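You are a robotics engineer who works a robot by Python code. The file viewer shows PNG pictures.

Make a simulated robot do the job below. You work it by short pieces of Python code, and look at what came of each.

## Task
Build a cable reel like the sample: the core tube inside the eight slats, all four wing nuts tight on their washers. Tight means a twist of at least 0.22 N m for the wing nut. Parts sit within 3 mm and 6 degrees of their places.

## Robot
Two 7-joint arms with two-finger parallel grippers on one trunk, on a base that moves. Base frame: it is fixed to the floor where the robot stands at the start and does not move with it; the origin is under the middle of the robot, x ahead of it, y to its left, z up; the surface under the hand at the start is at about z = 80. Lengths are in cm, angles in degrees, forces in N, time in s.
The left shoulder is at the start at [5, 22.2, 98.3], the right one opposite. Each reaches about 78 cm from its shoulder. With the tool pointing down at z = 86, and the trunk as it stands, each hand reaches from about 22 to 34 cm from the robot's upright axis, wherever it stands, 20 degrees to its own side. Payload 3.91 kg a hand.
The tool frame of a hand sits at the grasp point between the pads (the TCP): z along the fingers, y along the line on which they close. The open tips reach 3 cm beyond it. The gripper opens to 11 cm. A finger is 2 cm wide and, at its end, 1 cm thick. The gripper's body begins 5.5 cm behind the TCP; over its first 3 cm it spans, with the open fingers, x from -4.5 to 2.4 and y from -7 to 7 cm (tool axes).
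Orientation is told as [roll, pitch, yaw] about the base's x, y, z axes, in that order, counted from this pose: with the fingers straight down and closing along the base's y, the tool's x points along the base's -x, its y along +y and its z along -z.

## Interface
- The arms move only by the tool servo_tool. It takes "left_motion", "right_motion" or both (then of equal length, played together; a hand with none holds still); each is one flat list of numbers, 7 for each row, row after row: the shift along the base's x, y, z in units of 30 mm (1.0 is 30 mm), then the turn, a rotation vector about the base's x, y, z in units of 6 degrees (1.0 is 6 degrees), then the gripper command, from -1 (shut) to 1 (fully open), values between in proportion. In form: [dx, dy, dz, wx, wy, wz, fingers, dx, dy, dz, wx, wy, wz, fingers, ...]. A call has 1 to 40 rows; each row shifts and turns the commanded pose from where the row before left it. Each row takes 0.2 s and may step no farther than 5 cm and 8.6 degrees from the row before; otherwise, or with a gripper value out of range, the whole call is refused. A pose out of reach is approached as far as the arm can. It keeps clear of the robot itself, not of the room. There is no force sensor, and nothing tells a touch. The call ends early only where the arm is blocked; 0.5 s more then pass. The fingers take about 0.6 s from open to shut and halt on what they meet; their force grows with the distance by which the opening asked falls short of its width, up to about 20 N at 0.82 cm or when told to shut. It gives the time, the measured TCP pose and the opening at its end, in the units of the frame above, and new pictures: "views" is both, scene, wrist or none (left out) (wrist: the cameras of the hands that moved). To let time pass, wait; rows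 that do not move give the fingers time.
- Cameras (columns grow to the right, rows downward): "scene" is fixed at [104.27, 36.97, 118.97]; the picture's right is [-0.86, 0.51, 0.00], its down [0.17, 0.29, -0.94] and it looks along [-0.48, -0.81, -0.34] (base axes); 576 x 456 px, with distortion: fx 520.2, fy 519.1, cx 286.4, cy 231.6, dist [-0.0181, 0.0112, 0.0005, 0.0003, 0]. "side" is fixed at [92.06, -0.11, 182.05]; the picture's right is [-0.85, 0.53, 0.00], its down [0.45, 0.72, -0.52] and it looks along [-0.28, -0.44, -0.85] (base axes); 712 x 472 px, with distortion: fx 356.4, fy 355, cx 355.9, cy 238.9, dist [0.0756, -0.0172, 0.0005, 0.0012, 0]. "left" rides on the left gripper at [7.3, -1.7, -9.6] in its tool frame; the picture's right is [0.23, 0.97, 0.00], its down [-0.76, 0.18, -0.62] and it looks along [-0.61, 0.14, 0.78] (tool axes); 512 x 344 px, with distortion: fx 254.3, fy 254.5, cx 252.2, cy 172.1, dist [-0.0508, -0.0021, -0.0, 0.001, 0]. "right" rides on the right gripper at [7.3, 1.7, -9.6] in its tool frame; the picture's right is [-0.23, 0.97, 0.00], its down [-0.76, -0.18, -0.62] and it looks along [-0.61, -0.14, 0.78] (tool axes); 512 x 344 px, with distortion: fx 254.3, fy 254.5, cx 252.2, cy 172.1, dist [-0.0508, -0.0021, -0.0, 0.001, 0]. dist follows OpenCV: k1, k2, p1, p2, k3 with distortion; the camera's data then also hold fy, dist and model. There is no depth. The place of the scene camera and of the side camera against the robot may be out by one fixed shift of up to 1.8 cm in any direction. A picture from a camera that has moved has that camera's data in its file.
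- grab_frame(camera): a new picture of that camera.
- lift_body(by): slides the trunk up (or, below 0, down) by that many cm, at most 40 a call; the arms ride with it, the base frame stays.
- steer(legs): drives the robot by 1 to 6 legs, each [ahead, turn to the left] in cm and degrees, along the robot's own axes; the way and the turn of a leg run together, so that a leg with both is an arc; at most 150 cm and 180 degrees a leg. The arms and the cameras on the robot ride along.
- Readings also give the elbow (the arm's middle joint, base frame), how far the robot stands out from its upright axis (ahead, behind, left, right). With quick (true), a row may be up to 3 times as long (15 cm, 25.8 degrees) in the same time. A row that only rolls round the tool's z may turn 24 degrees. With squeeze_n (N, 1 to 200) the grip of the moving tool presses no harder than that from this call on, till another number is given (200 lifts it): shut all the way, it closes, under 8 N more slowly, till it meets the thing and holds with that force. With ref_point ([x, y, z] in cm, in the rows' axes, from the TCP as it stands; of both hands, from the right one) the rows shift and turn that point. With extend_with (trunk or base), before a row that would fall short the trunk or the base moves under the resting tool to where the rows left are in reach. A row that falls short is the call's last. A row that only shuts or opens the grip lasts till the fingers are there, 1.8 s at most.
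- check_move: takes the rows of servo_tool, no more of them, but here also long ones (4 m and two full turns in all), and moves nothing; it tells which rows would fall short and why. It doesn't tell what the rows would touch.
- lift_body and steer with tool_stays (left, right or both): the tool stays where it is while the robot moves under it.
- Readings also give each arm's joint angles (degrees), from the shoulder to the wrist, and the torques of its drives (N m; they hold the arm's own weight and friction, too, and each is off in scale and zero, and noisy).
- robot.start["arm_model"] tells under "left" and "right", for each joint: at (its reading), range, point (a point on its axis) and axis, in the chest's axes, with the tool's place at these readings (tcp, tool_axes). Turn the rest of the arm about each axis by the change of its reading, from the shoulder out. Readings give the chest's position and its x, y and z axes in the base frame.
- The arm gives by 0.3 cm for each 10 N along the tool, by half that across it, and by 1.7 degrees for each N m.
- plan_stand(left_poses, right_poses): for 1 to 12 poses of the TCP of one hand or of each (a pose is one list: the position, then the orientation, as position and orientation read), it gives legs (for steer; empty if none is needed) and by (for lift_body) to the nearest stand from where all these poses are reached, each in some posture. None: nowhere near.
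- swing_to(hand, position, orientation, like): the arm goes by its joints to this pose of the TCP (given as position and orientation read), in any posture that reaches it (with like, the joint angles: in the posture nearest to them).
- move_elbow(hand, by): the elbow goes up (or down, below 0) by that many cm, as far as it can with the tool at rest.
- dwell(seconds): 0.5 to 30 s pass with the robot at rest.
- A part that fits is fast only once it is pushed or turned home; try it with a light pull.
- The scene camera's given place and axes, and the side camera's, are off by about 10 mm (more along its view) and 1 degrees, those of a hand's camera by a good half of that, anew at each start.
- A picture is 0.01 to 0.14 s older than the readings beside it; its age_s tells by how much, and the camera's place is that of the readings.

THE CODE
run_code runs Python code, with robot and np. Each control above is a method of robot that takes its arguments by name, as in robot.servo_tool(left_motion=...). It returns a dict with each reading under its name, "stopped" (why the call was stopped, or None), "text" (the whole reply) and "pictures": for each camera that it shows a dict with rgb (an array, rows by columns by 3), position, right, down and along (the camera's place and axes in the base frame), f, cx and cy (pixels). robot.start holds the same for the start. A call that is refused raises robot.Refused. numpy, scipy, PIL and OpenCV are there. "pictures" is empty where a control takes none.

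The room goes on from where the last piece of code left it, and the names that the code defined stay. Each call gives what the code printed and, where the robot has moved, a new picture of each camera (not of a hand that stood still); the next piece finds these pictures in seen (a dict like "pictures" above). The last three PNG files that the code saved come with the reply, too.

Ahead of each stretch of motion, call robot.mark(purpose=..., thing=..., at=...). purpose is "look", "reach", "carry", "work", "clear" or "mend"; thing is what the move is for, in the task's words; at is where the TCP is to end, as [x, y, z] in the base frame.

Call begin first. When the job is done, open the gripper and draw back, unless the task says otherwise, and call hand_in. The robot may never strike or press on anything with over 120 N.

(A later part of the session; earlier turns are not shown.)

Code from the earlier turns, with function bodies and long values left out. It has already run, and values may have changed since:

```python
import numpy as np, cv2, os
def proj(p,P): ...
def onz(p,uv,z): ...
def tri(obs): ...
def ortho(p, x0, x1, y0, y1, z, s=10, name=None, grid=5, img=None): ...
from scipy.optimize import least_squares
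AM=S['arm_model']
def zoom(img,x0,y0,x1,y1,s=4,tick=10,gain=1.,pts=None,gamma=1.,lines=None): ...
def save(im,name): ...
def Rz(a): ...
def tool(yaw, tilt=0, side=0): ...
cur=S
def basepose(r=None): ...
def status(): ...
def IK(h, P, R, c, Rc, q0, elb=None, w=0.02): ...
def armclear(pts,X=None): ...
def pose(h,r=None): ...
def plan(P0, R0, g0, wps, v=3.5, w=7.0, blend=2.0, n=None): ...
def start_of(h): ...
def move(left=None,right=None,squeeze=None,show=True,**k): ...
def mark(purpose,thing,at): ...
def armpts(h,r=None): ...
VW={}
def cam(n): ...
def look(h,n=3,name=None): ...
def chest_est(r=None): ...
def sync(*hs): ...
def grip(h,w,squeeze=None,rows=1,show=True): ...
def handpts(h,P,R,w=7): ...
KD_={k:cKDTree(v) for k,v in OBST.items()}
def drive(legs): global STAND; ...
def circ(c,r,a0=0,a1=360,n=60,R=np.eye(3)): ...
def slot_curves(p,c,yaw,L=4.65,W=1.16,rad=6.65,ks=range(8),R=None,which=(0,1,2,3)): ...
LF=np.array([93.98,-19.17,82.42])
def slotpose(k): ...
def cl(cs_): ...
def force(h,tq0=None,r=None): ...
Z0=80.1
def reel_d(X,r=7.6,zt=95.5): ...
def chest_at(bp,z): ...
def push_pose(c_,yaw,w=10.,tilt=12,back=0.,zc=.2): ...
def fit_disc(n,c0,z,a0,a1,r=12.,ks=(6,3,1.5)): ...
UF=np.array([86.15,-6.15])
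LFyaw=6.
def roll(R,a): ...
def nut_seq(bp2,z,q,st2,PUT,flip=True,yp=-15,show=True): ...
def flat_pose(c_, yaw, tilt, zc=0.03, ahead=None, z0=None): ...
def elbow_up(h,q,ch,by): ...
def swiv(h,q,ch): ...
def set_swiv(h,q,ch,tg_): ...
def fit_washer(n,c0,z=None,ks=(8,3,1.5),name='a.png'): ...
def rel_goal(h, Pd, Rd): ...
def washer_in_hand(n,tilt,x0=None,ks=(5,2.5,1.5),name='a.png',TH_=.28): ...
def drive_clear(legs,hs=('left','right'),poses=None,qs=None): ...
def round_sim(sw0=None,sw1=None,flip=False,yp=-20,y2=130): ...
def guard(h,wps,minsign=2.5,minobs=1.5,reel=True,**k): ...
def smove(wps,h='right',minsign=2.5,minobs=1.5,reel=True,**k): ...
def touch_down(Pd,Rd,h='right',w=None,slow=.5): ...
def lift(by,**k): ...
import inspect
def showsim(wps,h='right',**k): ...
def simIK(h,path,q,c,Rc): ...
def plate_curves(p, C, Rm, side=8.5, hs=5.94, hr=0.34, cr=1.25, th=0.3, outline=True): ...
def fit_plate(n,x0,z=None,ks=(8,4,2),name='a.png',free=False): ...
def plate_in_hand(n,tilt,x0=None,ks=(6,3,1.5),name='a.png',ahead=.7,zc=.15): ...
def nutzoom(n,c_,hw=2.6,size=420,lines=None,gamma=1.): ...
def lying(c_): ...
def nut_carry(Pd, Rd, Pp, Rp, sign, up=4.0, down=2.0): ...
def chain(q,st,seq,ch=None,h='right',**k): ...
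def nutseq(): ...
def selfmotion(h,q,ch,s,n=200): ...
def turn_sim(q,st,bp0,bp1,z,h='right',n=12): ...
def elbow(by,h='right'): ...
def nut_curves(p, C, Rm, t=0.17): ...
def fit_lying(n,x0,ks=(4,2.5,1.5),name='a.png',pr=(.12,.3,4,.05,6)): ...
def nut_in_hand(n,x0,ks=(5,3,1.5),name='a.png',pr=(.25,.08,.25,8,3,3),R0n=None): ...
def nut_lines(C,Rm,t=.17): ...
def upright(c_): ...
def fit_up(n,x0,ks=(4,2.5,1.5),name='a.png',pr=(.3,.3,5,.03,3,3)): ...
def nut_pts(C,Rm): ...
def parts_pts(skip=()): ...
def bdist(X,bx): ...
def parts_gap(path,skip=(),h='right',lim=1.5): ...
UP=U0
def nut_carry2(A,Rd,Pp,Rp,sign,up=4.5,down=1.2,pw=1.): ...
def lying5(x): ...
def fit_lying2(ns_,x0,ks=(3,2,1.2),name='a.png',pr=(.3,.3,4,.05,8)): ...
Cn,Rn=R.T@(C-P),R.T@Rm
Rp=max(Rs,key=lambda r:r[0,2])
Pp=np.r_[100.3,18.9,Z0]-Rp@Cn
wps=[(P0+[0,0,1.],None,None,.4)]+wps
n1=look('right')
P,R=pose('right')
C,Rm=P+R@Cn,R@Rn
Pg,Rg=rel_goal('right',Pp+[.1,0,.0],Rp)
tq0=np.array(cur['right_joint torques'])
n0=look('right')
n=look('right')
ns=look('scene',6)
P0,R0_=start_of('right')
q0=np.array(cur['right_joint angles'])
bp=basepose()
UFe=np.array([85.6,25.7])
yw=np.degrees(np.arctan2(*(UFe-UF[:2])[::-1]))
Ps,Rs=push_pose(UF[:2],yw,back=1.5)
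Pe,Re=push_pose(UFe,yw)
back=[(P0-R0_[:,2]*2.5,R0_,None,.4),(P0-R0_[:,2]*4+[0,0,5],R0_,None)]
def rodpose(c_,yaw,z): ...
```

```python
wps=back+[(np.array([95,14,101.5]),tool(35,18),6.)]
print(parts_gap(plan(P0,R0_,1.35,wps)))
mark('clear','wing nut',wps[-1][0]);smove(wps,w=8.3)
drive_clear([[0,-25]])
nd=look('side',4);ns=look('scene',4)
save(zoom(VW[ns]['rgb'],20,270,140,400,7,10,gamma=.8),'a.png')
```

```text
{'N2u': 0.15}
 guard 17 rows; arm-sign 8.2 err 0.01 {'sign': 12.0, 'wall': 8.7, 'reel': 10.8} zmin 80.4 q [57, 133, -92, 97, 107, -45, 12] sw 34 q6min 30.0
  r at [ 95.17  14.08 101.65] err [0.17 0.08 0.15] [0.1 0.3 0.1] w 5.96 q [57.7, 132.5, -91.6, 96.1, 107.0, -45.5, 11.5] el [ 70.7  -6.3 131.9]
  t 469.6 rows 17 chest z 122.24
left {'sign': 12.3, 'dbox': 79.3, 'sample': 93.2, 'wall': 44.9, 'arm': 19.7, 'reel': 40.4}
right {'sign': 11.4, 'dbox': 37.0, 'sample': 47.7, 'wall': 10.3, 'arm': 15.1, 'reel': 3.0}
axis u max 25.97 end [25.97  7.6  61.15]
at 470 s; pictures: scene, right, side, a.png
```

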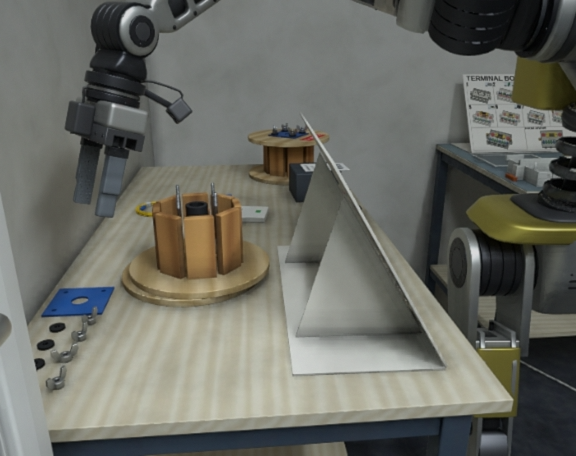

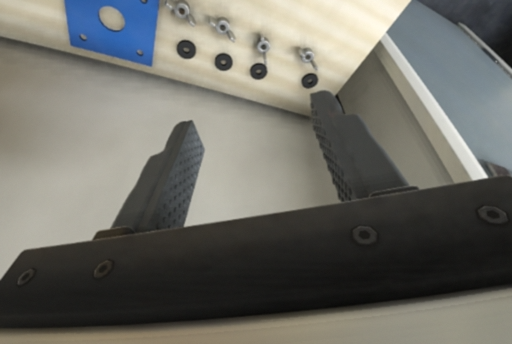

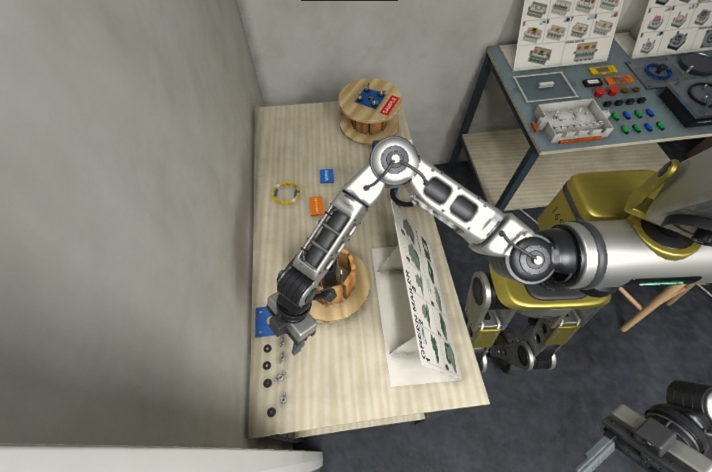

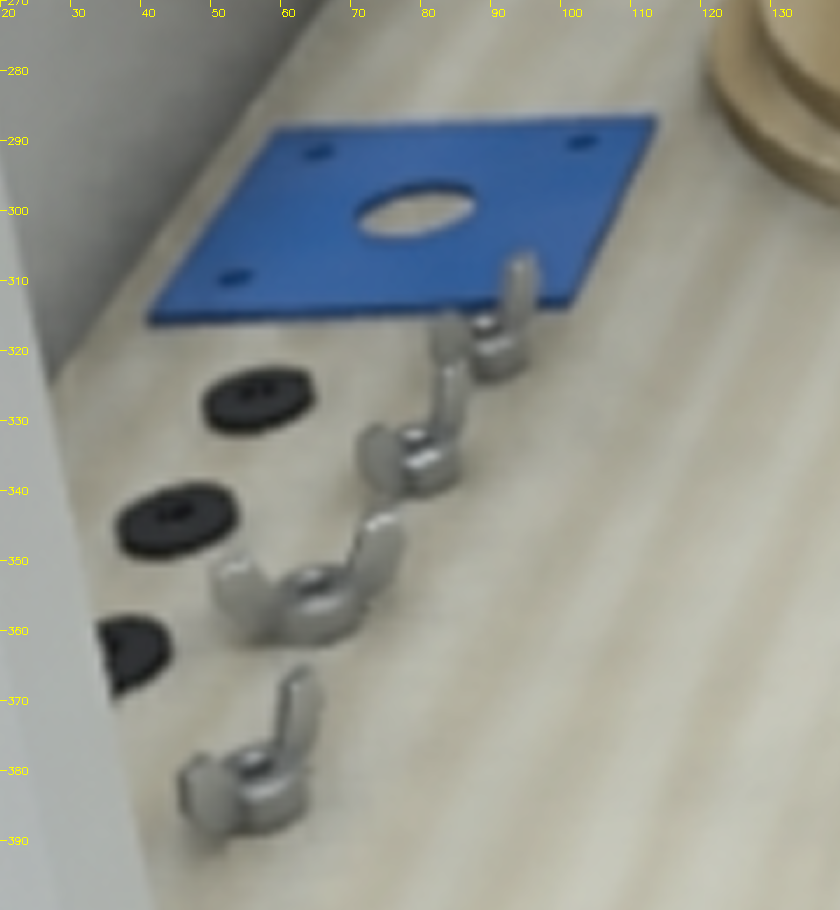

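```python
mark('reach','upper flange',Ps)
drive([[0,-25]]);sync();status()
ch=chest_est()
w1=[(np.array([88.2,-20.3,99.5]),tool(60,12),10.),(Ps+[0,-1.,8],Rs,10.),(Ps+[0,0,2.],Rs,10.)]
chain(np.array(cur['right_joint angles']),start_of('right'),[('over',w1),('down',[(Ps,Rs,10.)]),('push',[(Pe,Re,10.)])],w=8.3)
nd=look('side',4);save(zoom(VW[nd]['rgb'],230,130,480,440,3.2,50,gamma=.9),'a.png')
```

```text
base [25.64  7.52 61.45] t 471.5 None
t 471.5 base [25.64  7.52 61.45] chest z 122.24 [-46.4, 1.8] out [44.5, 29.3, 31.4, 72.7]
  l [ 61.5   33.55 120.44] z [1.    0.019 0.002] y [-0.017  0.819  0.574] w 6.21 q [72.2, 9.9, -78.2, 113.8, 3.5, -42.3, 33.2] el [ 19.6  48.9 113.4] fk- [ 0.01 -0.19 -0.  ]
  r [ 91.58 -15.37 101.59] z [ 0.301  0.062 -0.952] y [-0.182  0.983  0.007] w 5.96 q [57.8, 132.5, -91.7, 96.0, 107.0, -45.4, 11.4] el [ 60.9 -23.2 132.1] fk- [-0.   -0.21  0.02]
over 14 arm-sign 5.9 err 0.01 {'sign': 11.1, 'wall': 15.2} reel 3.46 zmin 82.1 q [96, 126, -129, 72, 113, -56, -93] sw 27 maxstep 11.0
down 4 arm-sign 5.0 err 0.0 {'sign': 17.4, 'wall': 16.2} reel 3.46 zmin 80.1 q [100, 125, -134, 69, 113, -55, -95] sw 28 maxstep 2.0
push 12 arm-sign 4.3 err 0.02 {'sign': 16.1, 'wall': 16.8} reel 0.0 zmin 80.1 q [93, 86, -134, 91, 97, -38, -30] sw 33 maxstep 7.0
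at 472 s; pictures: scene, right, left, side, a.png
```

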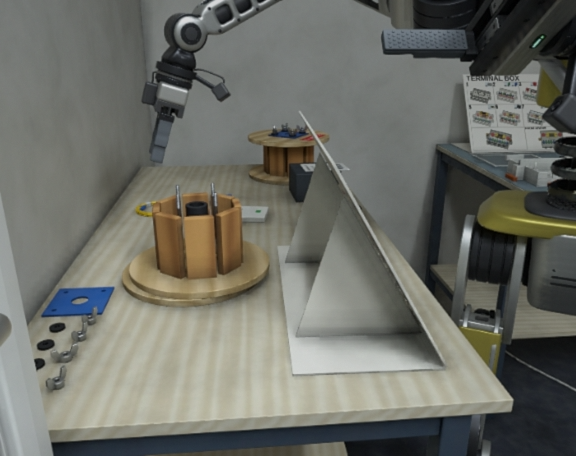

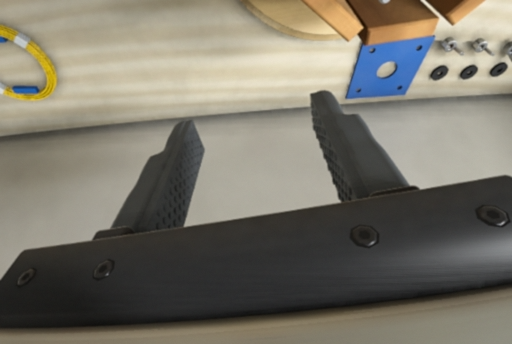

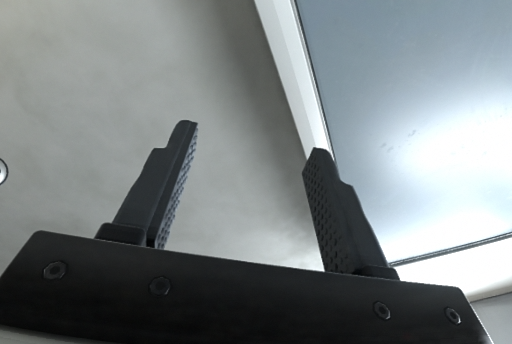

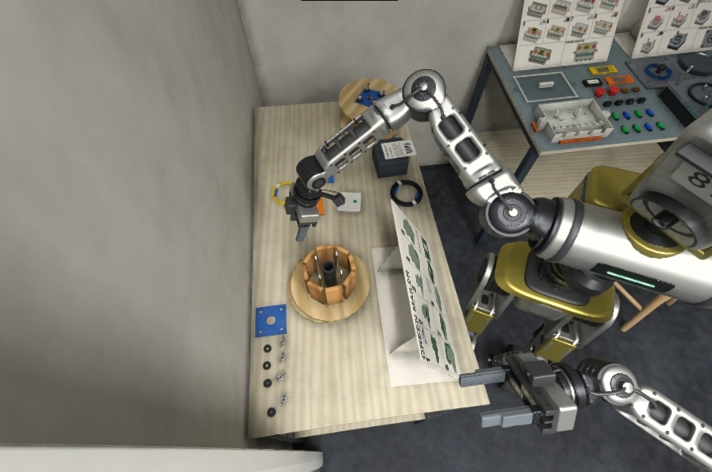

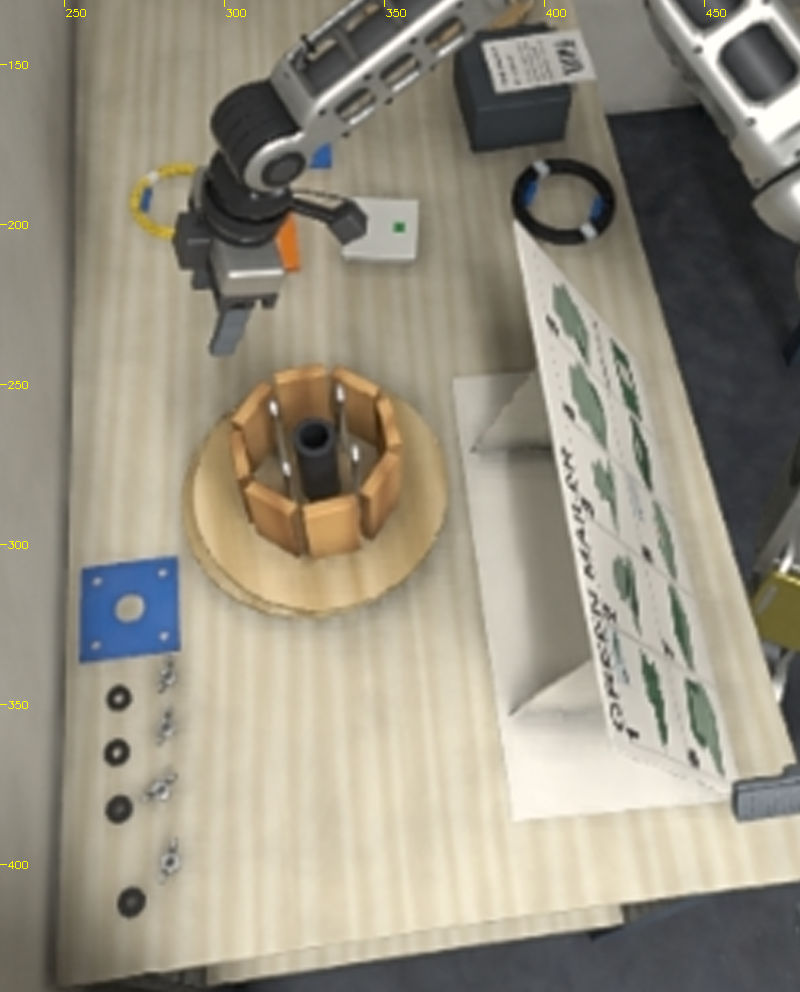

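```python
smove(w1,w=8.3)
n=look('right');print(n)
x=fit_disc(n,UF[:2],Z0+.0,-125,-55);xl=fit_disc(n,LF[:2],LF[2],-125,-55)
p=cam(n);save(zoom(p['rgb'],0,0,512,260,2.4,50,gamma=.8,lines=[proj(p,circ(np.r_[c_[:2],z],12,-180,0,60)[0]) for c_,z in((UF,Z0),(UF,Z0+1.12),(LF,LF[2]))]),'a.png')
```

```text
guard 14 rows; arm-sign 5.9 err 0.01 {'sign': 11.1, 'wall': 15.2, 'reel': 3.46} zmin 82.1 q [96, 126, -129, 72, 113, -56, -93] sw 27 q6min 46.0
  r at [ 86.43 -20.03  85.12] err [ 0.04  0.03 -0.11] [0.  0.2 0.1] w 9.99 q [96.3, 125.7, -129.0, 71.2, 112.5, -56.9, -93.1] el [ 62.3 -24.5 119.4]
  t 474.7 rows 14 chest z 122.24
R179
  fit [86.138 -5.955] n 21 med px 0.27
  fit [85.052 -5.639] n 22 med px 0.46
at 475 s; pictures: scene, right, side, a.png
```

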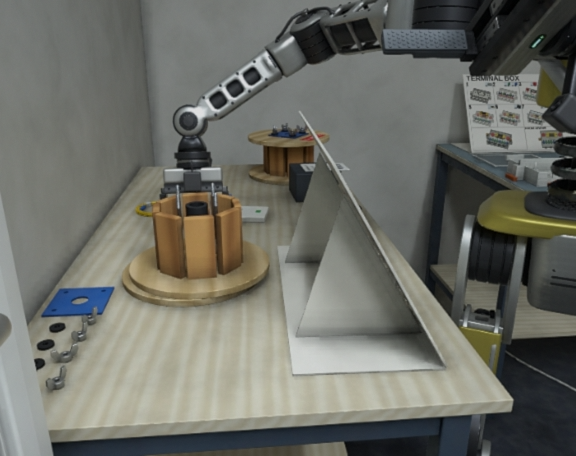

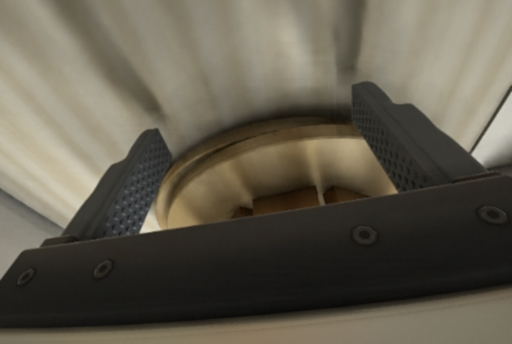

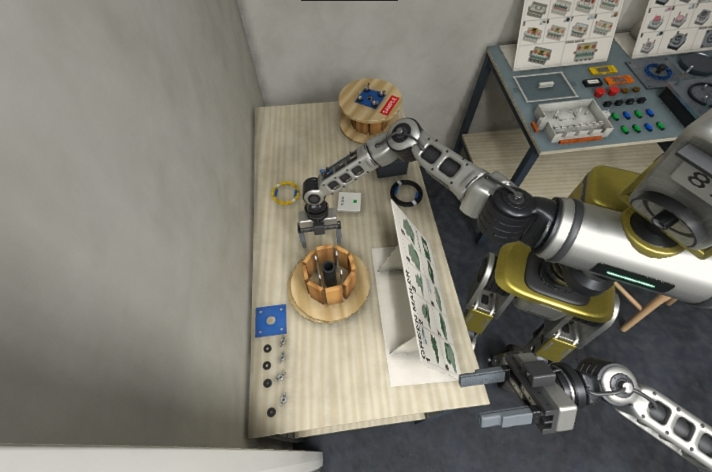

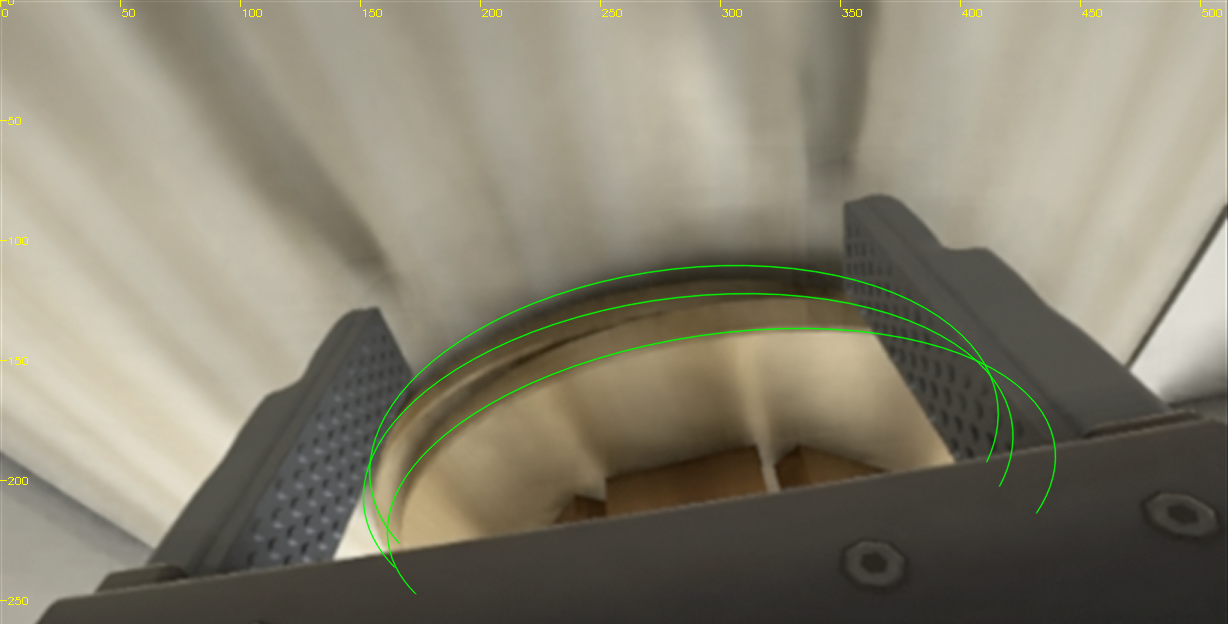

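```python
UF=np.array([86.14,-5.97]);LF=np.array([85.05,-5.64,82.35])
M1=np.array([85.6,6.]);yw=92.5
Ps,Rs=push_pose(UF,yw,back=1.2);Pc,_=push_pose(UF,yw,back=-.4);Pm,Rm_=push_pose(M1,91.5)
off=start_of('right')[0]-pose('right')[0];print(off.round(2))
mark('work','upper flange',push_pose(UFe,90)[0])
tq0=np.array(cur['right_joint torques'])
smove([(Ps+[0,0,.1],Rs,None,.4),(Pc+[0,0,.1],Rs,None,.12),(Pm+[0,0,.1],Rm_,None,.22)],reel=False)
print(force('right',tq0)[0],armclear(armpts('right')))
n=look('right');nd=look('side',4);ns=look('scene',4)
x=fit_disc(n,M1,Z0+.0,-125,-55);xl=fit_disc(n,M1+LF[:2]-UF,LF[2],-125,-55)
p=cam(nd);save(zoom(p['rgb'],240,230,420,420,5,50,gamma=.9,lines=[proj(p,circ(np.r_[c_[:2],z],12,0,366,60)[0]) for c_,z in((x,Z0+1.12),(xl,LF[2]))]),'a.png')
```

```text
[-0.04 -0.03  0.11]
 guard 23 rows; arm-sign 4.2 err 0.02 {'sign': 16.6, 'wall': 15.9} zmin 80.2 q [94, 115, -133, 88, 104, -45, -66] sw 30 q6min 45.0
  r at [85.93 -6.65 83.31] err [ 0.   -0.25 -0.02] [-0.3  0.2  0.3] w 10.02 q [93.6, 115.1, -132.6, 87.8, 103.9, -45.2, -66.5] el [ 66.5 -21.6 120. ]
  t 479.6 rows 23 chest z 122.24
[-2.3 -7.8  4.3] 4.6
  fit [85.496  5.532] n 23 med px 0.28
  fit [84.683  6.262] n 22 med px 0.39
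at 480 s; pictures: scene, right, side, a.png
```

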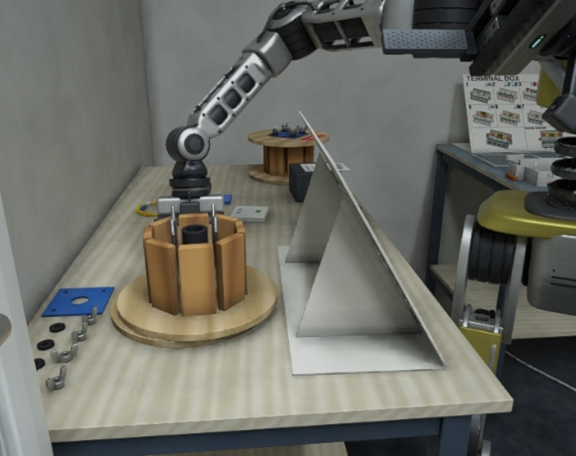

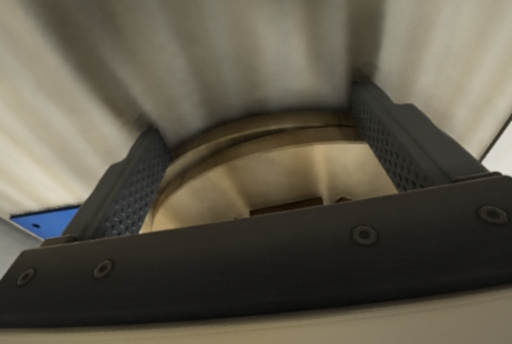

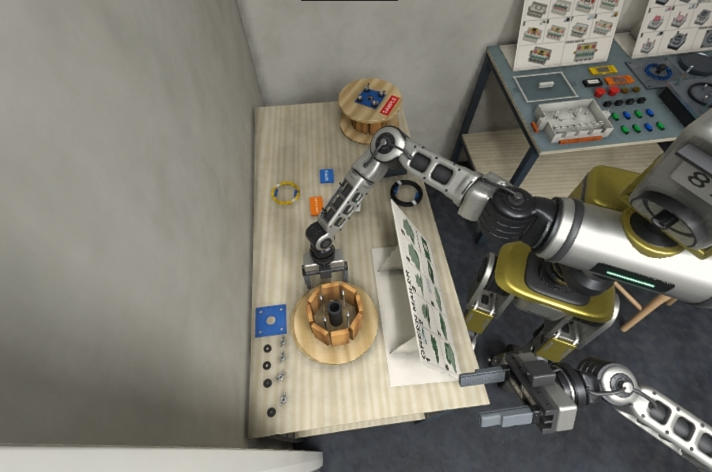

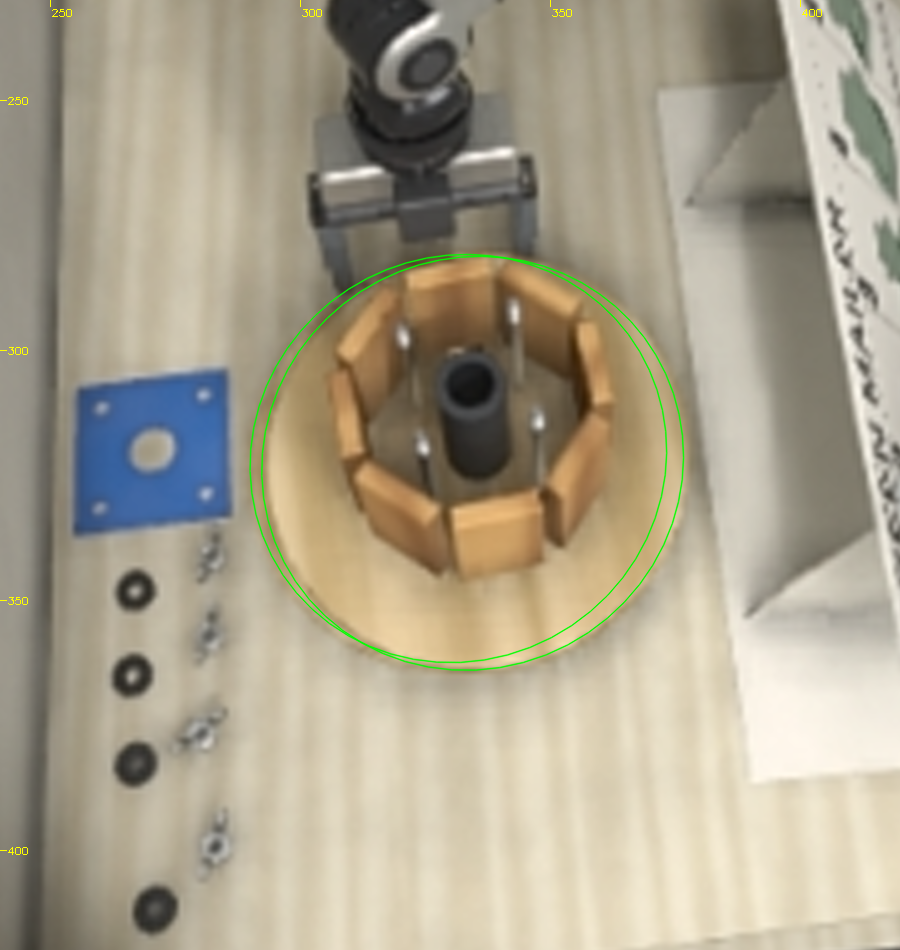

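```python
UFe=np.array([85.6,26.35]);Pe,Re=push_pose(UFe,90);P0,R0_=start_of('right')
smove([(P0+[0,.5,0],None,None,.12),(Pe+[0,-.5,.1],Re,None,.24),(Pe+[0,0,.1],Re,None,.12)],reel=False)
print(force('right',tq0)[0],armclear(armpts('right')))
n=look('right');nd=look('side',4);ns=look('scene',4)
x=fit_disc(n,UFe-[.1,.4],Z0+.0,-125,-55);xl=fit_disc(n,UFe+[-.9,.3],LF[2],-125,-55)
p=cam(nd);save(zoom(p['rgb'],250,310,430,472,5,50,gamma=.9,lines=[proj(p,circ(np.r_[c_[:2],z],12,0,366,60)[0]) for c_,z in((x,Z0+1.12),(xl,LF[2]))]),'a.png')
```

```text
guard 28 rows; arm-sign 4.6 err 0.02 {'sign': 15.8, 'wall': 16.7} zmin 80.2 q [93, 85, -134, 91, 96, -38, -27] sw 32 q6min 38.0
  r at [85.73 13.79 83.32] err [ 0.13 -0.15 -0.01] [-0.2  0.1  0.2] w 10.02 q [84.0, 86.0, -124.4, 91.2, 95.9, -39.0, -28.2] el [ 75.4  -9.7 120.4]
  t 486.6 rows 28 chest z 122.09
[  4.1   1.8 -30.9] 8.8
  fit [85.721 25.971] n 22 med px 0.26
  fit [84.528 26.611] n 24 med px 0.06
at 487 s; pictures: scene, right, side, a.png
```

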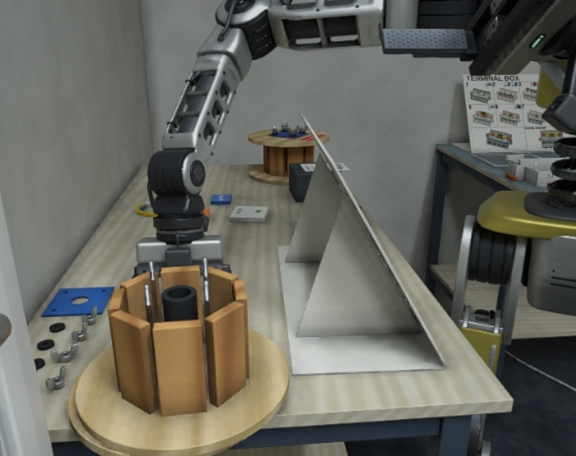

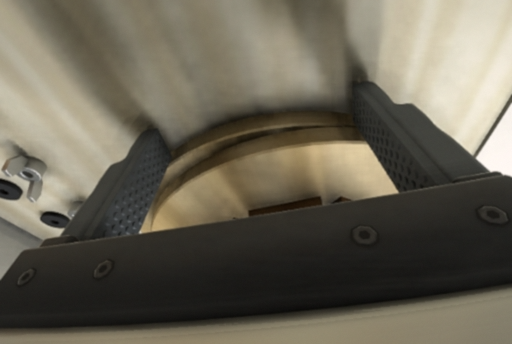

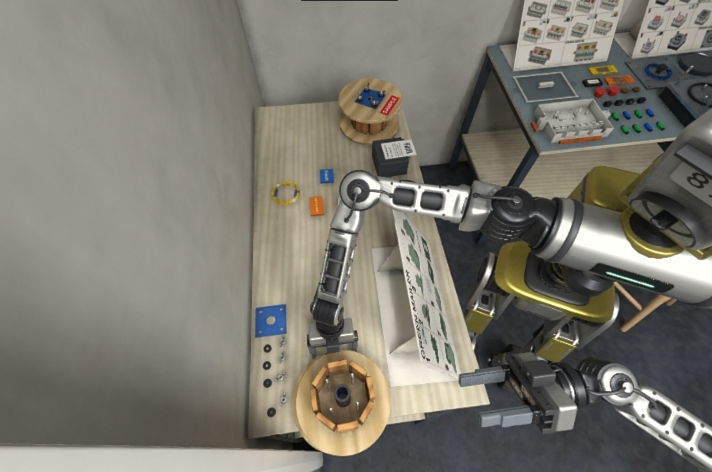

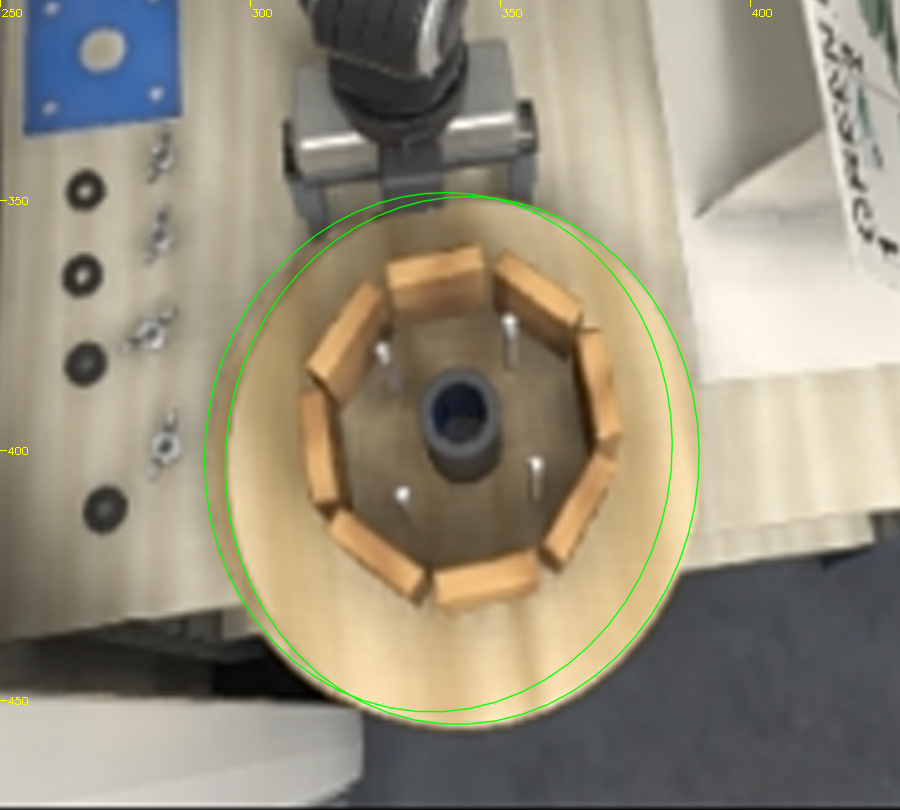

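```python
UF=np.array([85.72,25.97]);LF=np.array([84.53,26.6,82.35])
def rods(c_,yaw,h=13.05): return np.array([np.r_[c_[:2],c_[2]+h]+Rz(yaw+45+90*k)@[4.2,0,0] for k in range(4)])
pd,ps=cam(nd),cam(ns)
save(zoom(pd['rgb'],315,360,370,420,14,5,pts=proj(pd,rods(LF,7))),'a.png')
save(zoom(ps['rgb'],130,245,230,320,10,5,pts=proj(ps,rods(LF,7)),gamma=.8),'b.png')
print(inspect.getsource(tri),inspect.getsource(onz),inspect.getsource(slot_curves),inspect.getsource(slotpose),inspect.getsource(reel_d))
```

```text
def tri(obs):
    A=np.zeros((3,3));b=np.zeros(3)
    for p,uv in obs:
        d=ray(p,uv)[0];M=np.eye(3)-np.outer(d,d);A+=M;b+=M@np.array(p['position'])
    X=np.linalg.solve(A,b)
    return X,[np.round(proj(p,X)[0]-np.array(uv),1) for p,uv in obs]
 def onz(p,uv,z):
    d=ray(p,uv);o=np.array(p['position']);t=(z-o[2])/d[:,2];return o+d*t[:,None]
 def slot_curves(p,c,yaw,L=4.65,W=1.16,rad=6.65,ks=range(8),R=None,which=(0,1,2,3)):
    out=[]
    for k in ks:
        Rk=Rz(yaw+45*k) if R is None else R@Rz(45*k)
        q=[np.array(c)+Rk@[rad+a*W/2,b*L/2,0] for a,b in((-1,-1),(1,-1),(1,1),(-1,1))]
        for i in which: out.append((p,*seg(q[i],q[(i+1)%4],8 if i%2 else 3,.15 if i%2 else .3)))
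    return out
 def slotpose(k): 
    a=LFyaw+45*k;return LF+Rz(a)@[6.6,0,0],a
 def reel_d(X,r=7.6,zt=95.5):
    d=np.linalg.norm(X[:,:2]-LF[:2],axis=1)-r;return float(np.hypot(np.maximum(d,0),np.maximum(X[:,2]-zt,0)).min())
at 487 s; pictures: a.png, b.png
```

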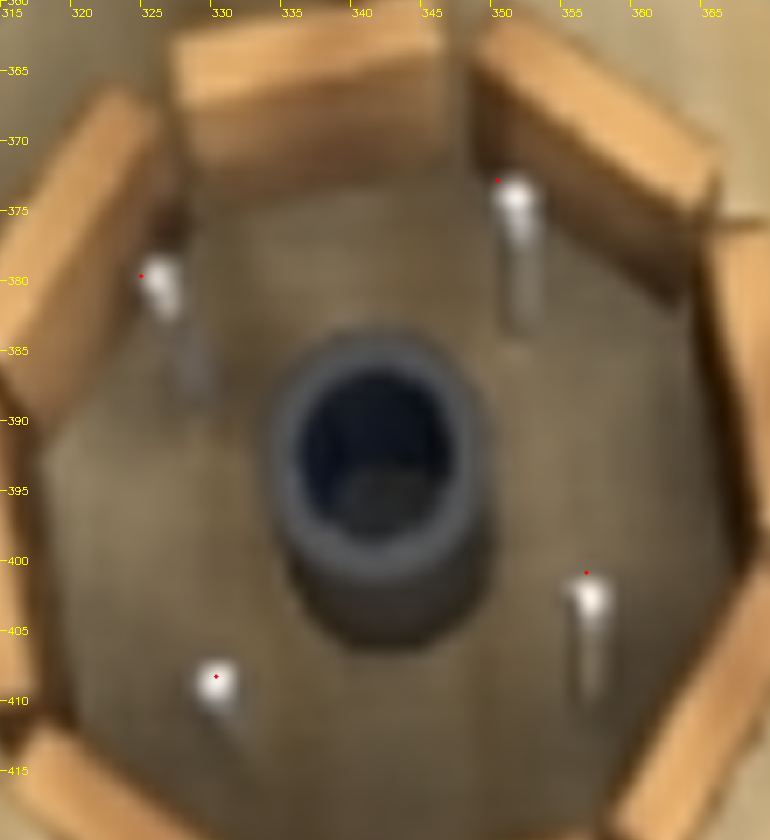

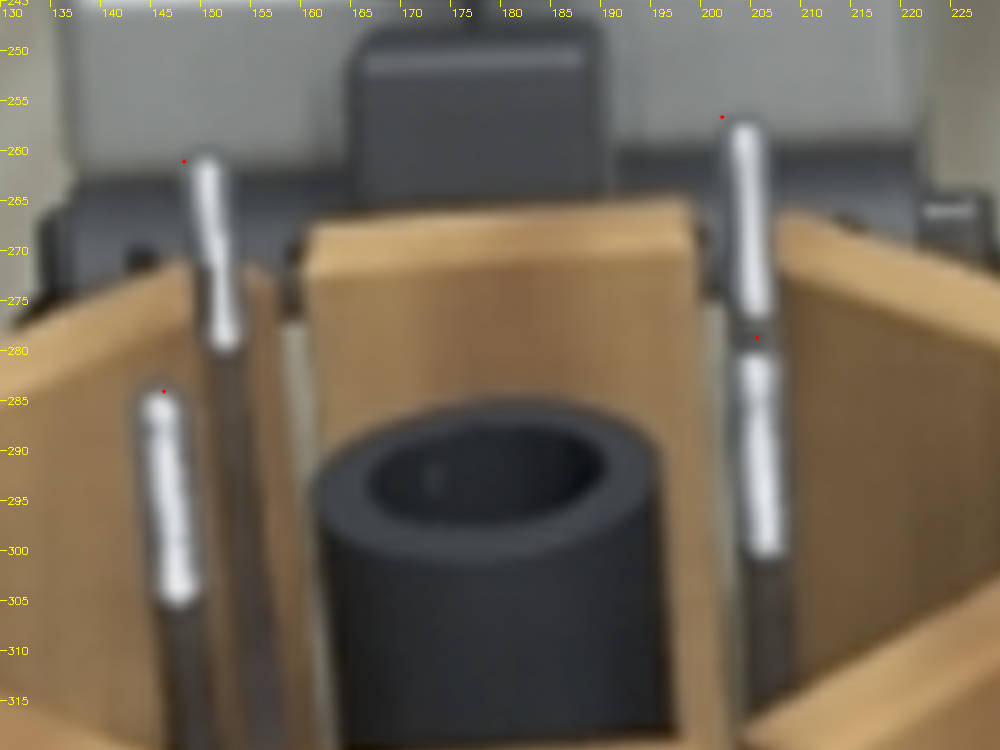

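```python
od=np.array([(330.4,408.6),(357.1,402.6),(351.8,374.0),(326.3,379.6)]);os_=np.array([(146,285),(205.6,280.8),(204.5,258),(150.7,261.5)])
s=least_squares(lambda x:np.r_[(proj(pd,rods([x[0],x[1],82.35],x[2],x[3]))-od).ravel(),.6*(proj(ps,rods([x[0],x[1],82.35],x[2],x[3]))-os_).ravel()],[84.5,26.6,8,13.05]);print(s.x.round(2),s.fun.round(1))
LF[:2]=s.x[:2];LFyaw=s.x[2]
def rodpose(c_,yaw,dz=0): return np.r_[c_[:2],c_[2]+10.35+.45+2.95+dz],tool(yaw+45,0)
Pd,Rd=rodpose(LF,LFyaw);P0,R0_=start_of('right')
w1=[(P0+[0,-1.5,.8],None,None,.5),(P0+[0,-2,8],None,None),(np.r_[P0[0],P0[1]+1,100.5],tool(75,6),None),(Pd+[0,0,4.3],Rd,10.2)]
guard('right',w1)
for va in(-9,-3):
    Pa,Ra=rodpose([86,va,Z0+1.12],15)
    chain(np.array(cur['right_joint angles']),(P0,R0_),[('up',w1),('grip',[(Pd,Rd,10.2)]),('carry',[(Pd+[0,0,1.2],Rd,9.),(Pa+[0,0,2.3],Ra,9.),(Pa,Ra,9.)])])
```

```text
[84.4  26.77  4.31 12.98] [-0.1 -0.  -0.  -0.1  0.1  0.1 -0.1  0.1  0.1 -0.1 -0.  -0.1  0.   0.1  0.   0.1]
 guard 12 rows; arm-sign 8.8 err 0.01 {'sign': 7.7, 'wall': 17.0, 'reel': 2.17} zmin 80.4 q [97, 70, -104, 89, 93, -82, 31] sw 7 q6min 39.0
up 12 arm-sign 8.8 err 0.01 {'sign': 7.7, 'wall': 17.5} reel 2.16 zmin 80.4 q [97, 70, -104, 89, 93, -82, 31] sw 7 maxstep 9.0
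grip 4 arm-sign 10.1 err 0.01 {'sign': 7.4, 'wall': 18.9} reel 0.0 zmin 93.1 q [92, 69, -106, 88, 91, -76, 31] sw 11 maxstep 2.0
carry 14 arm-sign 7.1 err 0.01 {'sign': 7.7, 'wall': 16.9} reel 0.0 zmin 92.0 q [94, 126, -107, 101, 85, -78, -23] sw 7 maxstep 7.0
up 12 arm-sign 8.8 err 0.01 {'sign': 7.7, 'wall': 17.5} reel 2.16 zmin 80.4 q [97, 70, -104, 89, 93, -82, 31] sw 7 maxstep 9.0
grip 4 arm-sign 10.1 err 0.01 {'sign': 7.4, 'wall': 18.9} reel 0.0 zmin 93.1 q [92, 69, -106, 88, 91, -76, 31] sw 11 maxstep 2.0
carry 13 arm-sign 7.6 err 0.02 {'sign': 7.6, 'wall': 16.9} reel 0.0 zmin 92.0 q [94, 118, -108, 104, 85, -77, -12] sw 7 maxstep 6.0
at 487 s; pictures: none, as the robot has not moved
```

```python
def pinch(c_,az,side,depth=4.1):
    # c_: centre of the flange's mid-plane; az: where on the rim; side +1: camera to the +u side
    R=roll(tool(az+180,90),90*side)
    if (R[0,0]>0)!=(side>0): R=roll(R,180)
    return np.array(c_)+Rz(az)@[12-depth+2.95,0,0],R
for sd_ in(1,-1):
    P,R=pinch([85.7,26,80.65],97,sd_);print(sd_,P.round(1),'cam',(P+R@[7.3,-1.7,-9.6]).round(1),{k_:round(float(t.query(handpts('left',P,R,4))[0].min()),1) for k_,t in KD_.items()})
ZF=Z0+1.12+10.35  # slat tops once the assembly stands on the table
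res=[]
for bu,bv,hd,cz in[(25,8,-17,108),(25,8,0,108),(23,17,-17,108),(23,17,-30,108),(25,8,-30,108),(25,8,-17,98),(23,17,-17,98),(23,17,-30,98),(21,27,-30,100),(21,27,-45,100),(23,17,-45,108),(25,8,-45,108)]:
    c_=chest_at([bu,bv,hd],cz)
    for sd_ in(1,-1):
        line='%s side %d '%((bu,bv,hd,cz),sd_)
        for nm,cc,az in(('pick',[85.7,26,80.65],97),('put-9',[86,-9,ZF],105),('put-2',[86,-2,ZF],105)):
            P,R=pinch(cc,az,sd_);best=None
            for elb in([0,1,-.3],[0,1,.5]):
                for q0_ in([40,40,-40,70,0,-60,0],[40,40,-40,70,90,60,90],[40,40,-40,70,-90,60,-90]):
                    q,e,pt=IK('left',P,R,*c_,np.array(q0_,float),elb=elb)
                    m=np.min(np.minimum(q-np.array(AM['left']['range'])[:,0],np.array(AM['left']['range'])[:,1]-q))
                    sc=(e<.1,min(armclear(pt),4)+min(m,15)/5)
                    if best is None or sc>best[0]: best=(sc,q,e,armclear(pt),m)
            line+='| %s e%.1f s%.1f m%.0f q6 %.0f '%(nm,best[2],best[3],best[4],best[1][5])
        print(line)
```

```text
1 [84.4 36.8 80.6] cam [90.5 47.2 79. ] {'sign': 26.6, 'dbox': 82.2, 'sample': 98.4, 'wall': 16.9}
-1 [84.4 36.8 80.6] cam [76.  45.4 82.4] {'sign': 24.0, 'dbox': 82.2, 'sample': 98.4, 'wall': 21.6}
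(25, 8, -17, 108) side 1 | pick e1.1 s9.8 m6 q6 -106 | put-9 e0.0 s3.7 m59 q6 24 | put-2 e0.0 s6.8 m57 q6 31 
(25, 8, -17, 108) side -1 | pick e1.1 s9.8 m6 q6 106 | put-9 e0.0 s3.4 m25 q6 -27 | put-2 e0.0 s5.9 m36 q6 -40 
(25, 8, 0, 108) side 1 | pick e3.9 s12.6 m6 q6 96 | put-9 e0.0 s1.0 m41 q6 33 | put-2 e0.0 s5.1 m51 q6 39 
(25, 8, 0, 108) side -1 | pick e3.9 s12.6 m6 q6 -97 | put-9 e0.0 s-0.1 m30 q6 39 | put-2 e0.0 s4.4 m30 q6 44 
(23, 17, -17, 108) side 1 | pick e0.0 s17.9 m21 q6 91 | put-9 e0.0 s4.4 m51 q6 21 | put-2 e0.0 s7.9 m62 q6 25 
(23, 17, -17, 108) side -1 | pick e0.0 s17.9 m18 q6 92 | put-9 e0.0 s4.0 m29 q6 -25 | put-2 e0.0 s7.7 m26 q6 -29 
(23, 17, -30, 108) side 1 | pick e0.0 s17.8 m29 q6 86 | put-9 e0.0 s5.8 m57 q6 16 | put-2 e0.0 s8.6 m52 q6 22 
(23, 17, -30, 108) side -1 | pick e0.0 s17.8 m18 q6 86 | put-9 e0.0 s5.3 m44 q6 -23 | put-2 e0.0 s8.2 m36 q6 -28 
(25, 8, -30, 108) side 1 | pick e0.0 s8.1 m6 q6 109 | put-9 e0.0 s4.4 m46 q6 21 | put-2 e0.0 s7.0 m46 q6 30 
(25, 8, -30, 108) side -1 | pick e0.0 s8.0 m6 q6 109 | put-9 e0.0 s3.9 m36 q6 -28 | put-2 e0.0 s6.7 m44 q6 35 
(25, 8, -17, 98) side 1 | pick e0.0 s12.5 m22 q6 93 | put-9 e0.0 s5.7 m51 q6 21 | put-2 e0.0 s8.2 m49 q6 28 
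(25, 8, -17, 98) side -1 | pick e0.0 s12.7 m20 q6 95 | put-9 e0.0 s5.7 m48 q6 -30 | put-2 e0.0 s8.1 m41 q6 -37 
(23, 17, -17, 98) side 1 | pick e0.0 s19.5 m37 q6 78 | put-9 e0.0 s6.4 m55 q6 18 | put-2 e0.0 s9.2 m58 q6 22 
(23, 17, -17, 98) side -1 | pick e0.0 s19.7 m24 q6 80 | put-9 e0.0 s6.4 m47 q6 -23 | put-2 e0.0 s9.2 m47 q6 -30 
(23, 17, -30, 98) side 1 | pick e0.0 s16.3 m38 q6 77 | put-9 e0.0 s7.7 m49 q6 14 | put-2 e0.0 s9.8 m45 q6 19 
(23, 17, -30, 98) side -1 | pick e0.0 s16.4 m27 q6 79 | put-9 e0.0 s7.8 m49 q6 -19 | put-2 e0.0 s9.8 m42 q6 -24 
(21, 27, -30, 100) side 1 | pick e0.0 s24.2 m51 q6 64 | put-9 e0.0 s7.5 m56 q6 12 | put-2 e0.0 s10.1 m59 q6 15 
(21, 27, -30, 100) side -1 | pick e0.0 s24.2 m29 q6 66 | put-9 e0.0 s7.5 m48 q6 -15 | put-2 e0.0 s10.1 m54 q6 -22 
(21, 27, -45, 100) side 1 | pick e0.0 s19.3 m32 q6 66 | put-9 e0.0 s8.7 m52 q6 10 | put-2 e0.0 s10.5 m44 q6 13 
(21, 27, -45, 100) side -1 | pick e0.0 s19.3 m19 q6 70 | put-9 e0.0 s8.7 m52 q6 -13 | put-2 e0.0 s10.5 m44 q6 -14 
(23, 17, -45, 108) side 1 | pick e0.0 s14.1 m26 q6 89 | put-9 e0.0 s6.2 m44 q6 14 | put-2 e0.0 s8.5 m41 q6 22 
(23, 17, -45, 108) side -1 | pick e0.0 s14.1 m19 q6 89 | put-9 e0.0 s6.1 m32 q6 -17 | put-2 e0.0 s8.0 m31 q6 33 
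(25, 8, -45, 108) side 1 | pick e0.0 s4.3 m1 q6 114 | put-9 e0.0 s4.0 m36 q6 22 | put-2 e0.0 s6.3 m23 q6 33 
(25, 8, -45, 108) side -1 | pick e0.0 s4.3 m0 q6 115 | put-9 e0.0 s4.0 m12 q6 -23 | put-2 e0.0 s5.8 m38 q6 43
at 487 s; pictures: none, as the robot has not moved
```

```python
RG={h:np.array(AM[h]['range']) for h in('left','right')}
def bestIK(h,P,R,c_,elbs,seeds):
    best=None
    for elb in elbs:
        for q0_ in seeds:
            q,e,pt=IK(h,P,R,*c_,np.array(q0_,float),elb=elb);m=np.min(np.minimum(q-RG[h][:,0],RG[h][:,1]-q));sc=(e<.1,min(armclear(pt),8)+min(m,20)/4)
            if best is None or sc>best[0]: best=(sc,q,e,armclear(pt),m,pt)
    return best
SL=[[40,40,-40,70,0,-60,0],[40,40,-40,70,90,60,90],[40,40,-40,70,-90,60,-90]]
Rv=tool(180,-30);Pv=np.array([82.5,-9.3+0,103.5]);print('cam',(Pv+Rv@[7.3,1.7,-9.6]).round(1))
for st_ in[(21.5,17,-17,106),(21.5,17,-25,106),(23.5,12,-20,104),(23.5,12,-28,104),(20.5,22,-20,106),(20.5,22,-10,106),(21.5,17,-10,102)]:
    c_=chest_at(st_[:3],st_[3]);line=str(st_)
    for nm,cc,az in(('pick',[85.7,26,80.65],95),('put90',[85.6,-9.3,ZF],90),('put100',[85.6,-9.3,ZF],100),('put110',[85.6,-9.3,ZF],110)):
        b=bestIK('left',*pinch(cc,az,1),c_,([0,1,-.3],[0,1,.5]),SL);line+='| %s e%.1f s%.1f m%.0f q4 %.0f'%(nm,b[2],b[3],b[4],b[1][3])
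    b=bestIK('right',Pv,Rv,c_,([0,-1,.3],[0,-1,1]),[[60,30,30,50,0,-40,0],[60,30,-30,50,90,60,90],[60,30,-30,50,-90,60,-90]]);line+='| view e%.1f s%.1f m%.0f'%b[2:5]
    print(line)
```

```text
cam [ 84.  -11.  115.5]
(21.5, 17, -17, 106)| pick e0.5 s15.1 m6 q4 8| put90 e0.0 s2.2 m32 q4 34| put100 e0.0 s4.3 m49 q4 61| put110 e0.0 s2.9 m52 q4 76| view e0.0 s6.8 m33
(21.5, 17, -25, 106)| pick e0.0 s16.9 m22 q4 28| put90 e0.0 s5.4 m51 q4 53| put100 e0.0 s5.7 m61 q4 73| put110 e0.0 s3.8 m58 q4 86| view e0.0 s6.4 m14
(23.5, 12, -20, 104)| pick e0.0 s13.5 m16 q4 23| put90 e0.0 s5.8 m58 q4 61| put100 e0.0 s5.7 m64 q4 79| put110 e0.0 s3.7 m51 q4 93| view e0.0 s7.1 m22
(23.5, 12, -28, 104)| pick e0.0 s13.3 m19 q4 35| put90 e0.0 s7.2 m70 q4 72| put100 e0.0 s6.5 m56 q4 88| put110 e0.0 s4.3 m43 q4 101| view e0.0 s6.8 m7
(20.5, 22, -20, 106)| pick e0.0 s20.4 m21 q4 23| put90 e0.0 s0.4 m15 q4 17| put100 e0.0 s4.5 m44 q4 54| put110 e0.0 s3.2 m47 q4 70| view e0.0 s6.5 m26
(20.5, 22, -10, 106)| pick e1.6 s18.8 m6 q4 8| put90 e2.7 s-1.7 m6 q4 8| put100 e0.0 s0.5 m22 q4 27| put110 e0.0 s1.3 m31 q4 54| view e0.0 s6.9 m42
(21.5, 17, -10, 102)| pick e0.7 s15.8 m6 q4 8| put90 e0.2 s-2.8 m6 q4 8| put100 e0.0 s3.6 m38 q4 53| put110 e0.0 s2.7 m43 q4 70| view e0.0 s7.1 m22
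at 487 s; pictures: none, as the robot has not moved
```

```python
mark('reach','lower flange',Pd)
smove(w1)
n=look('right');print(n);p=cam(n)
save(zoom(p['rgb'],0,0,512,260,2.4,50,gamma=.8,pts=proj(p,rods(LF,LFyaw,12.98))),'a.png')
```

```text
guard 12 rows; arm-sign 8.8 err 0.01 {'sign': 7.7, 'wall': 17.0, 'reel': 2.17} zmin 80.4 q [97, 70, -104, 89, 93, -82, 31] sw 7 q6min 39.0
  r at [ 84.42  26.82 100.24] err [ 0.02  0.05 -0.16] [-0.   0.2 -0.1] w 10.18 q [92.9, 69.9, -99.6, 88.6, 91.4, -83.2, 30.7] el [ 77.5  -1.5 122.9]
  t 489.7 rows 12 chest z 122.39
R186
at 490 s; pictures: scene, right, side, a.png
```

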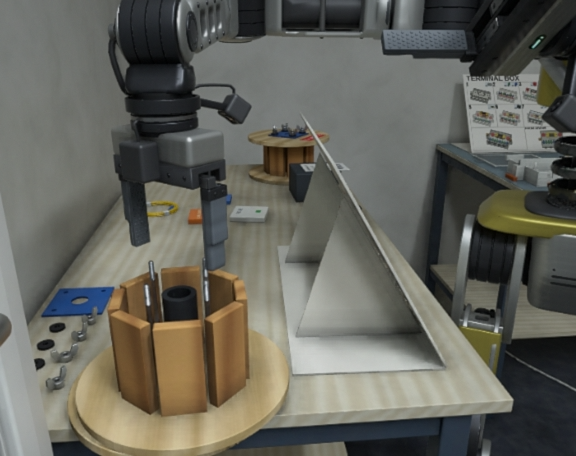

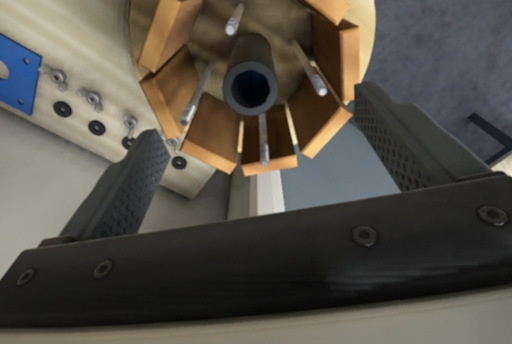

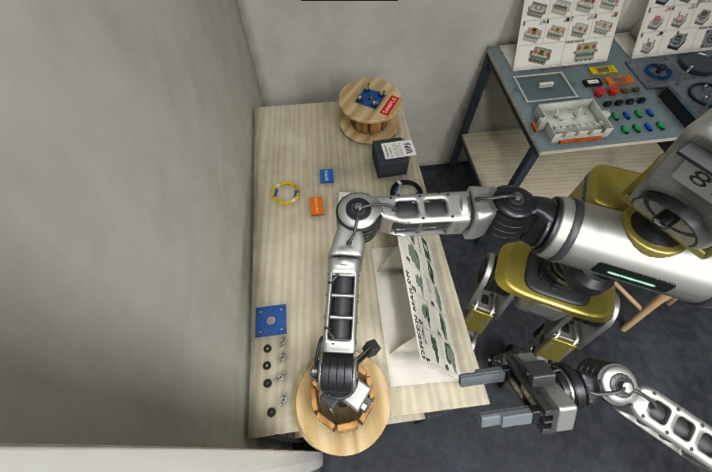

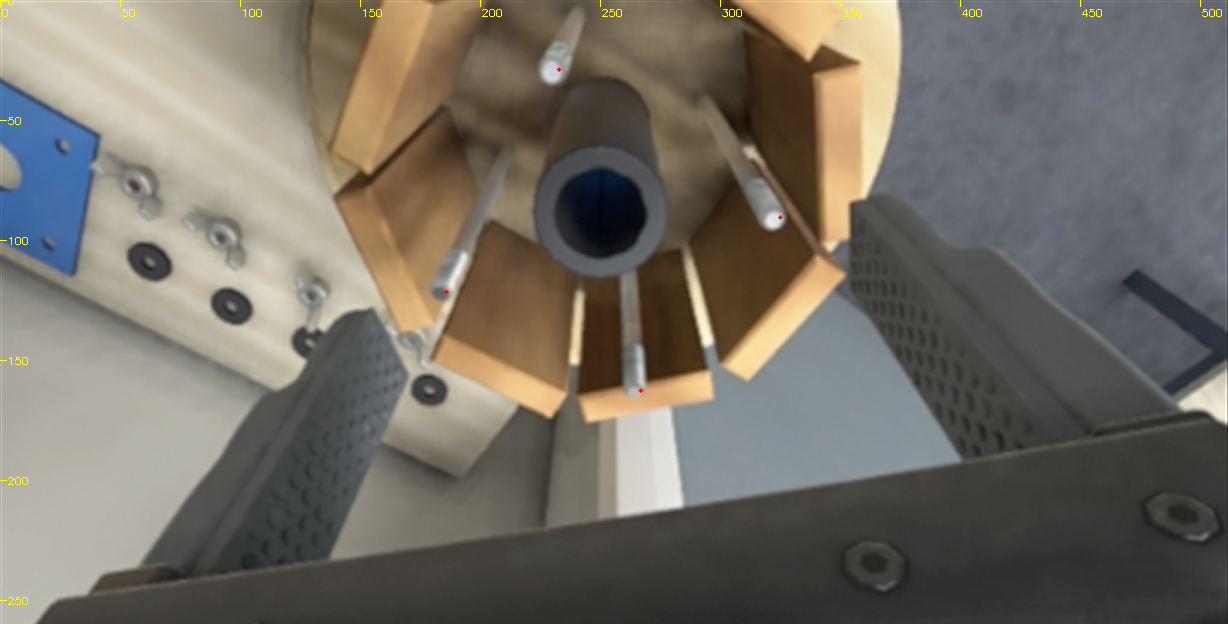

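```python
n=look('right',6);p=cam(n)
uv=proj(p,rods(LF,LFyaw,12.98));print(uv.round(1))
save(np.hstack([zoom(p['rgb'],a-14,b-24,a+14,b+12,11,5,gamma=1.3) for a,b in uv]),'a.png')
save(ortho(p,LF[0]-9,LF[0]+9,LF[1]-9,LF[1]+9,LF[2]+10.35,50,grid=2),'b.png')
```

```text
[[266.8 162.6]
 [325.   90.4]
 [232.8  28.8]
 [185.8 121.4]]
at 490 s; pictures: a.png, b.png
```

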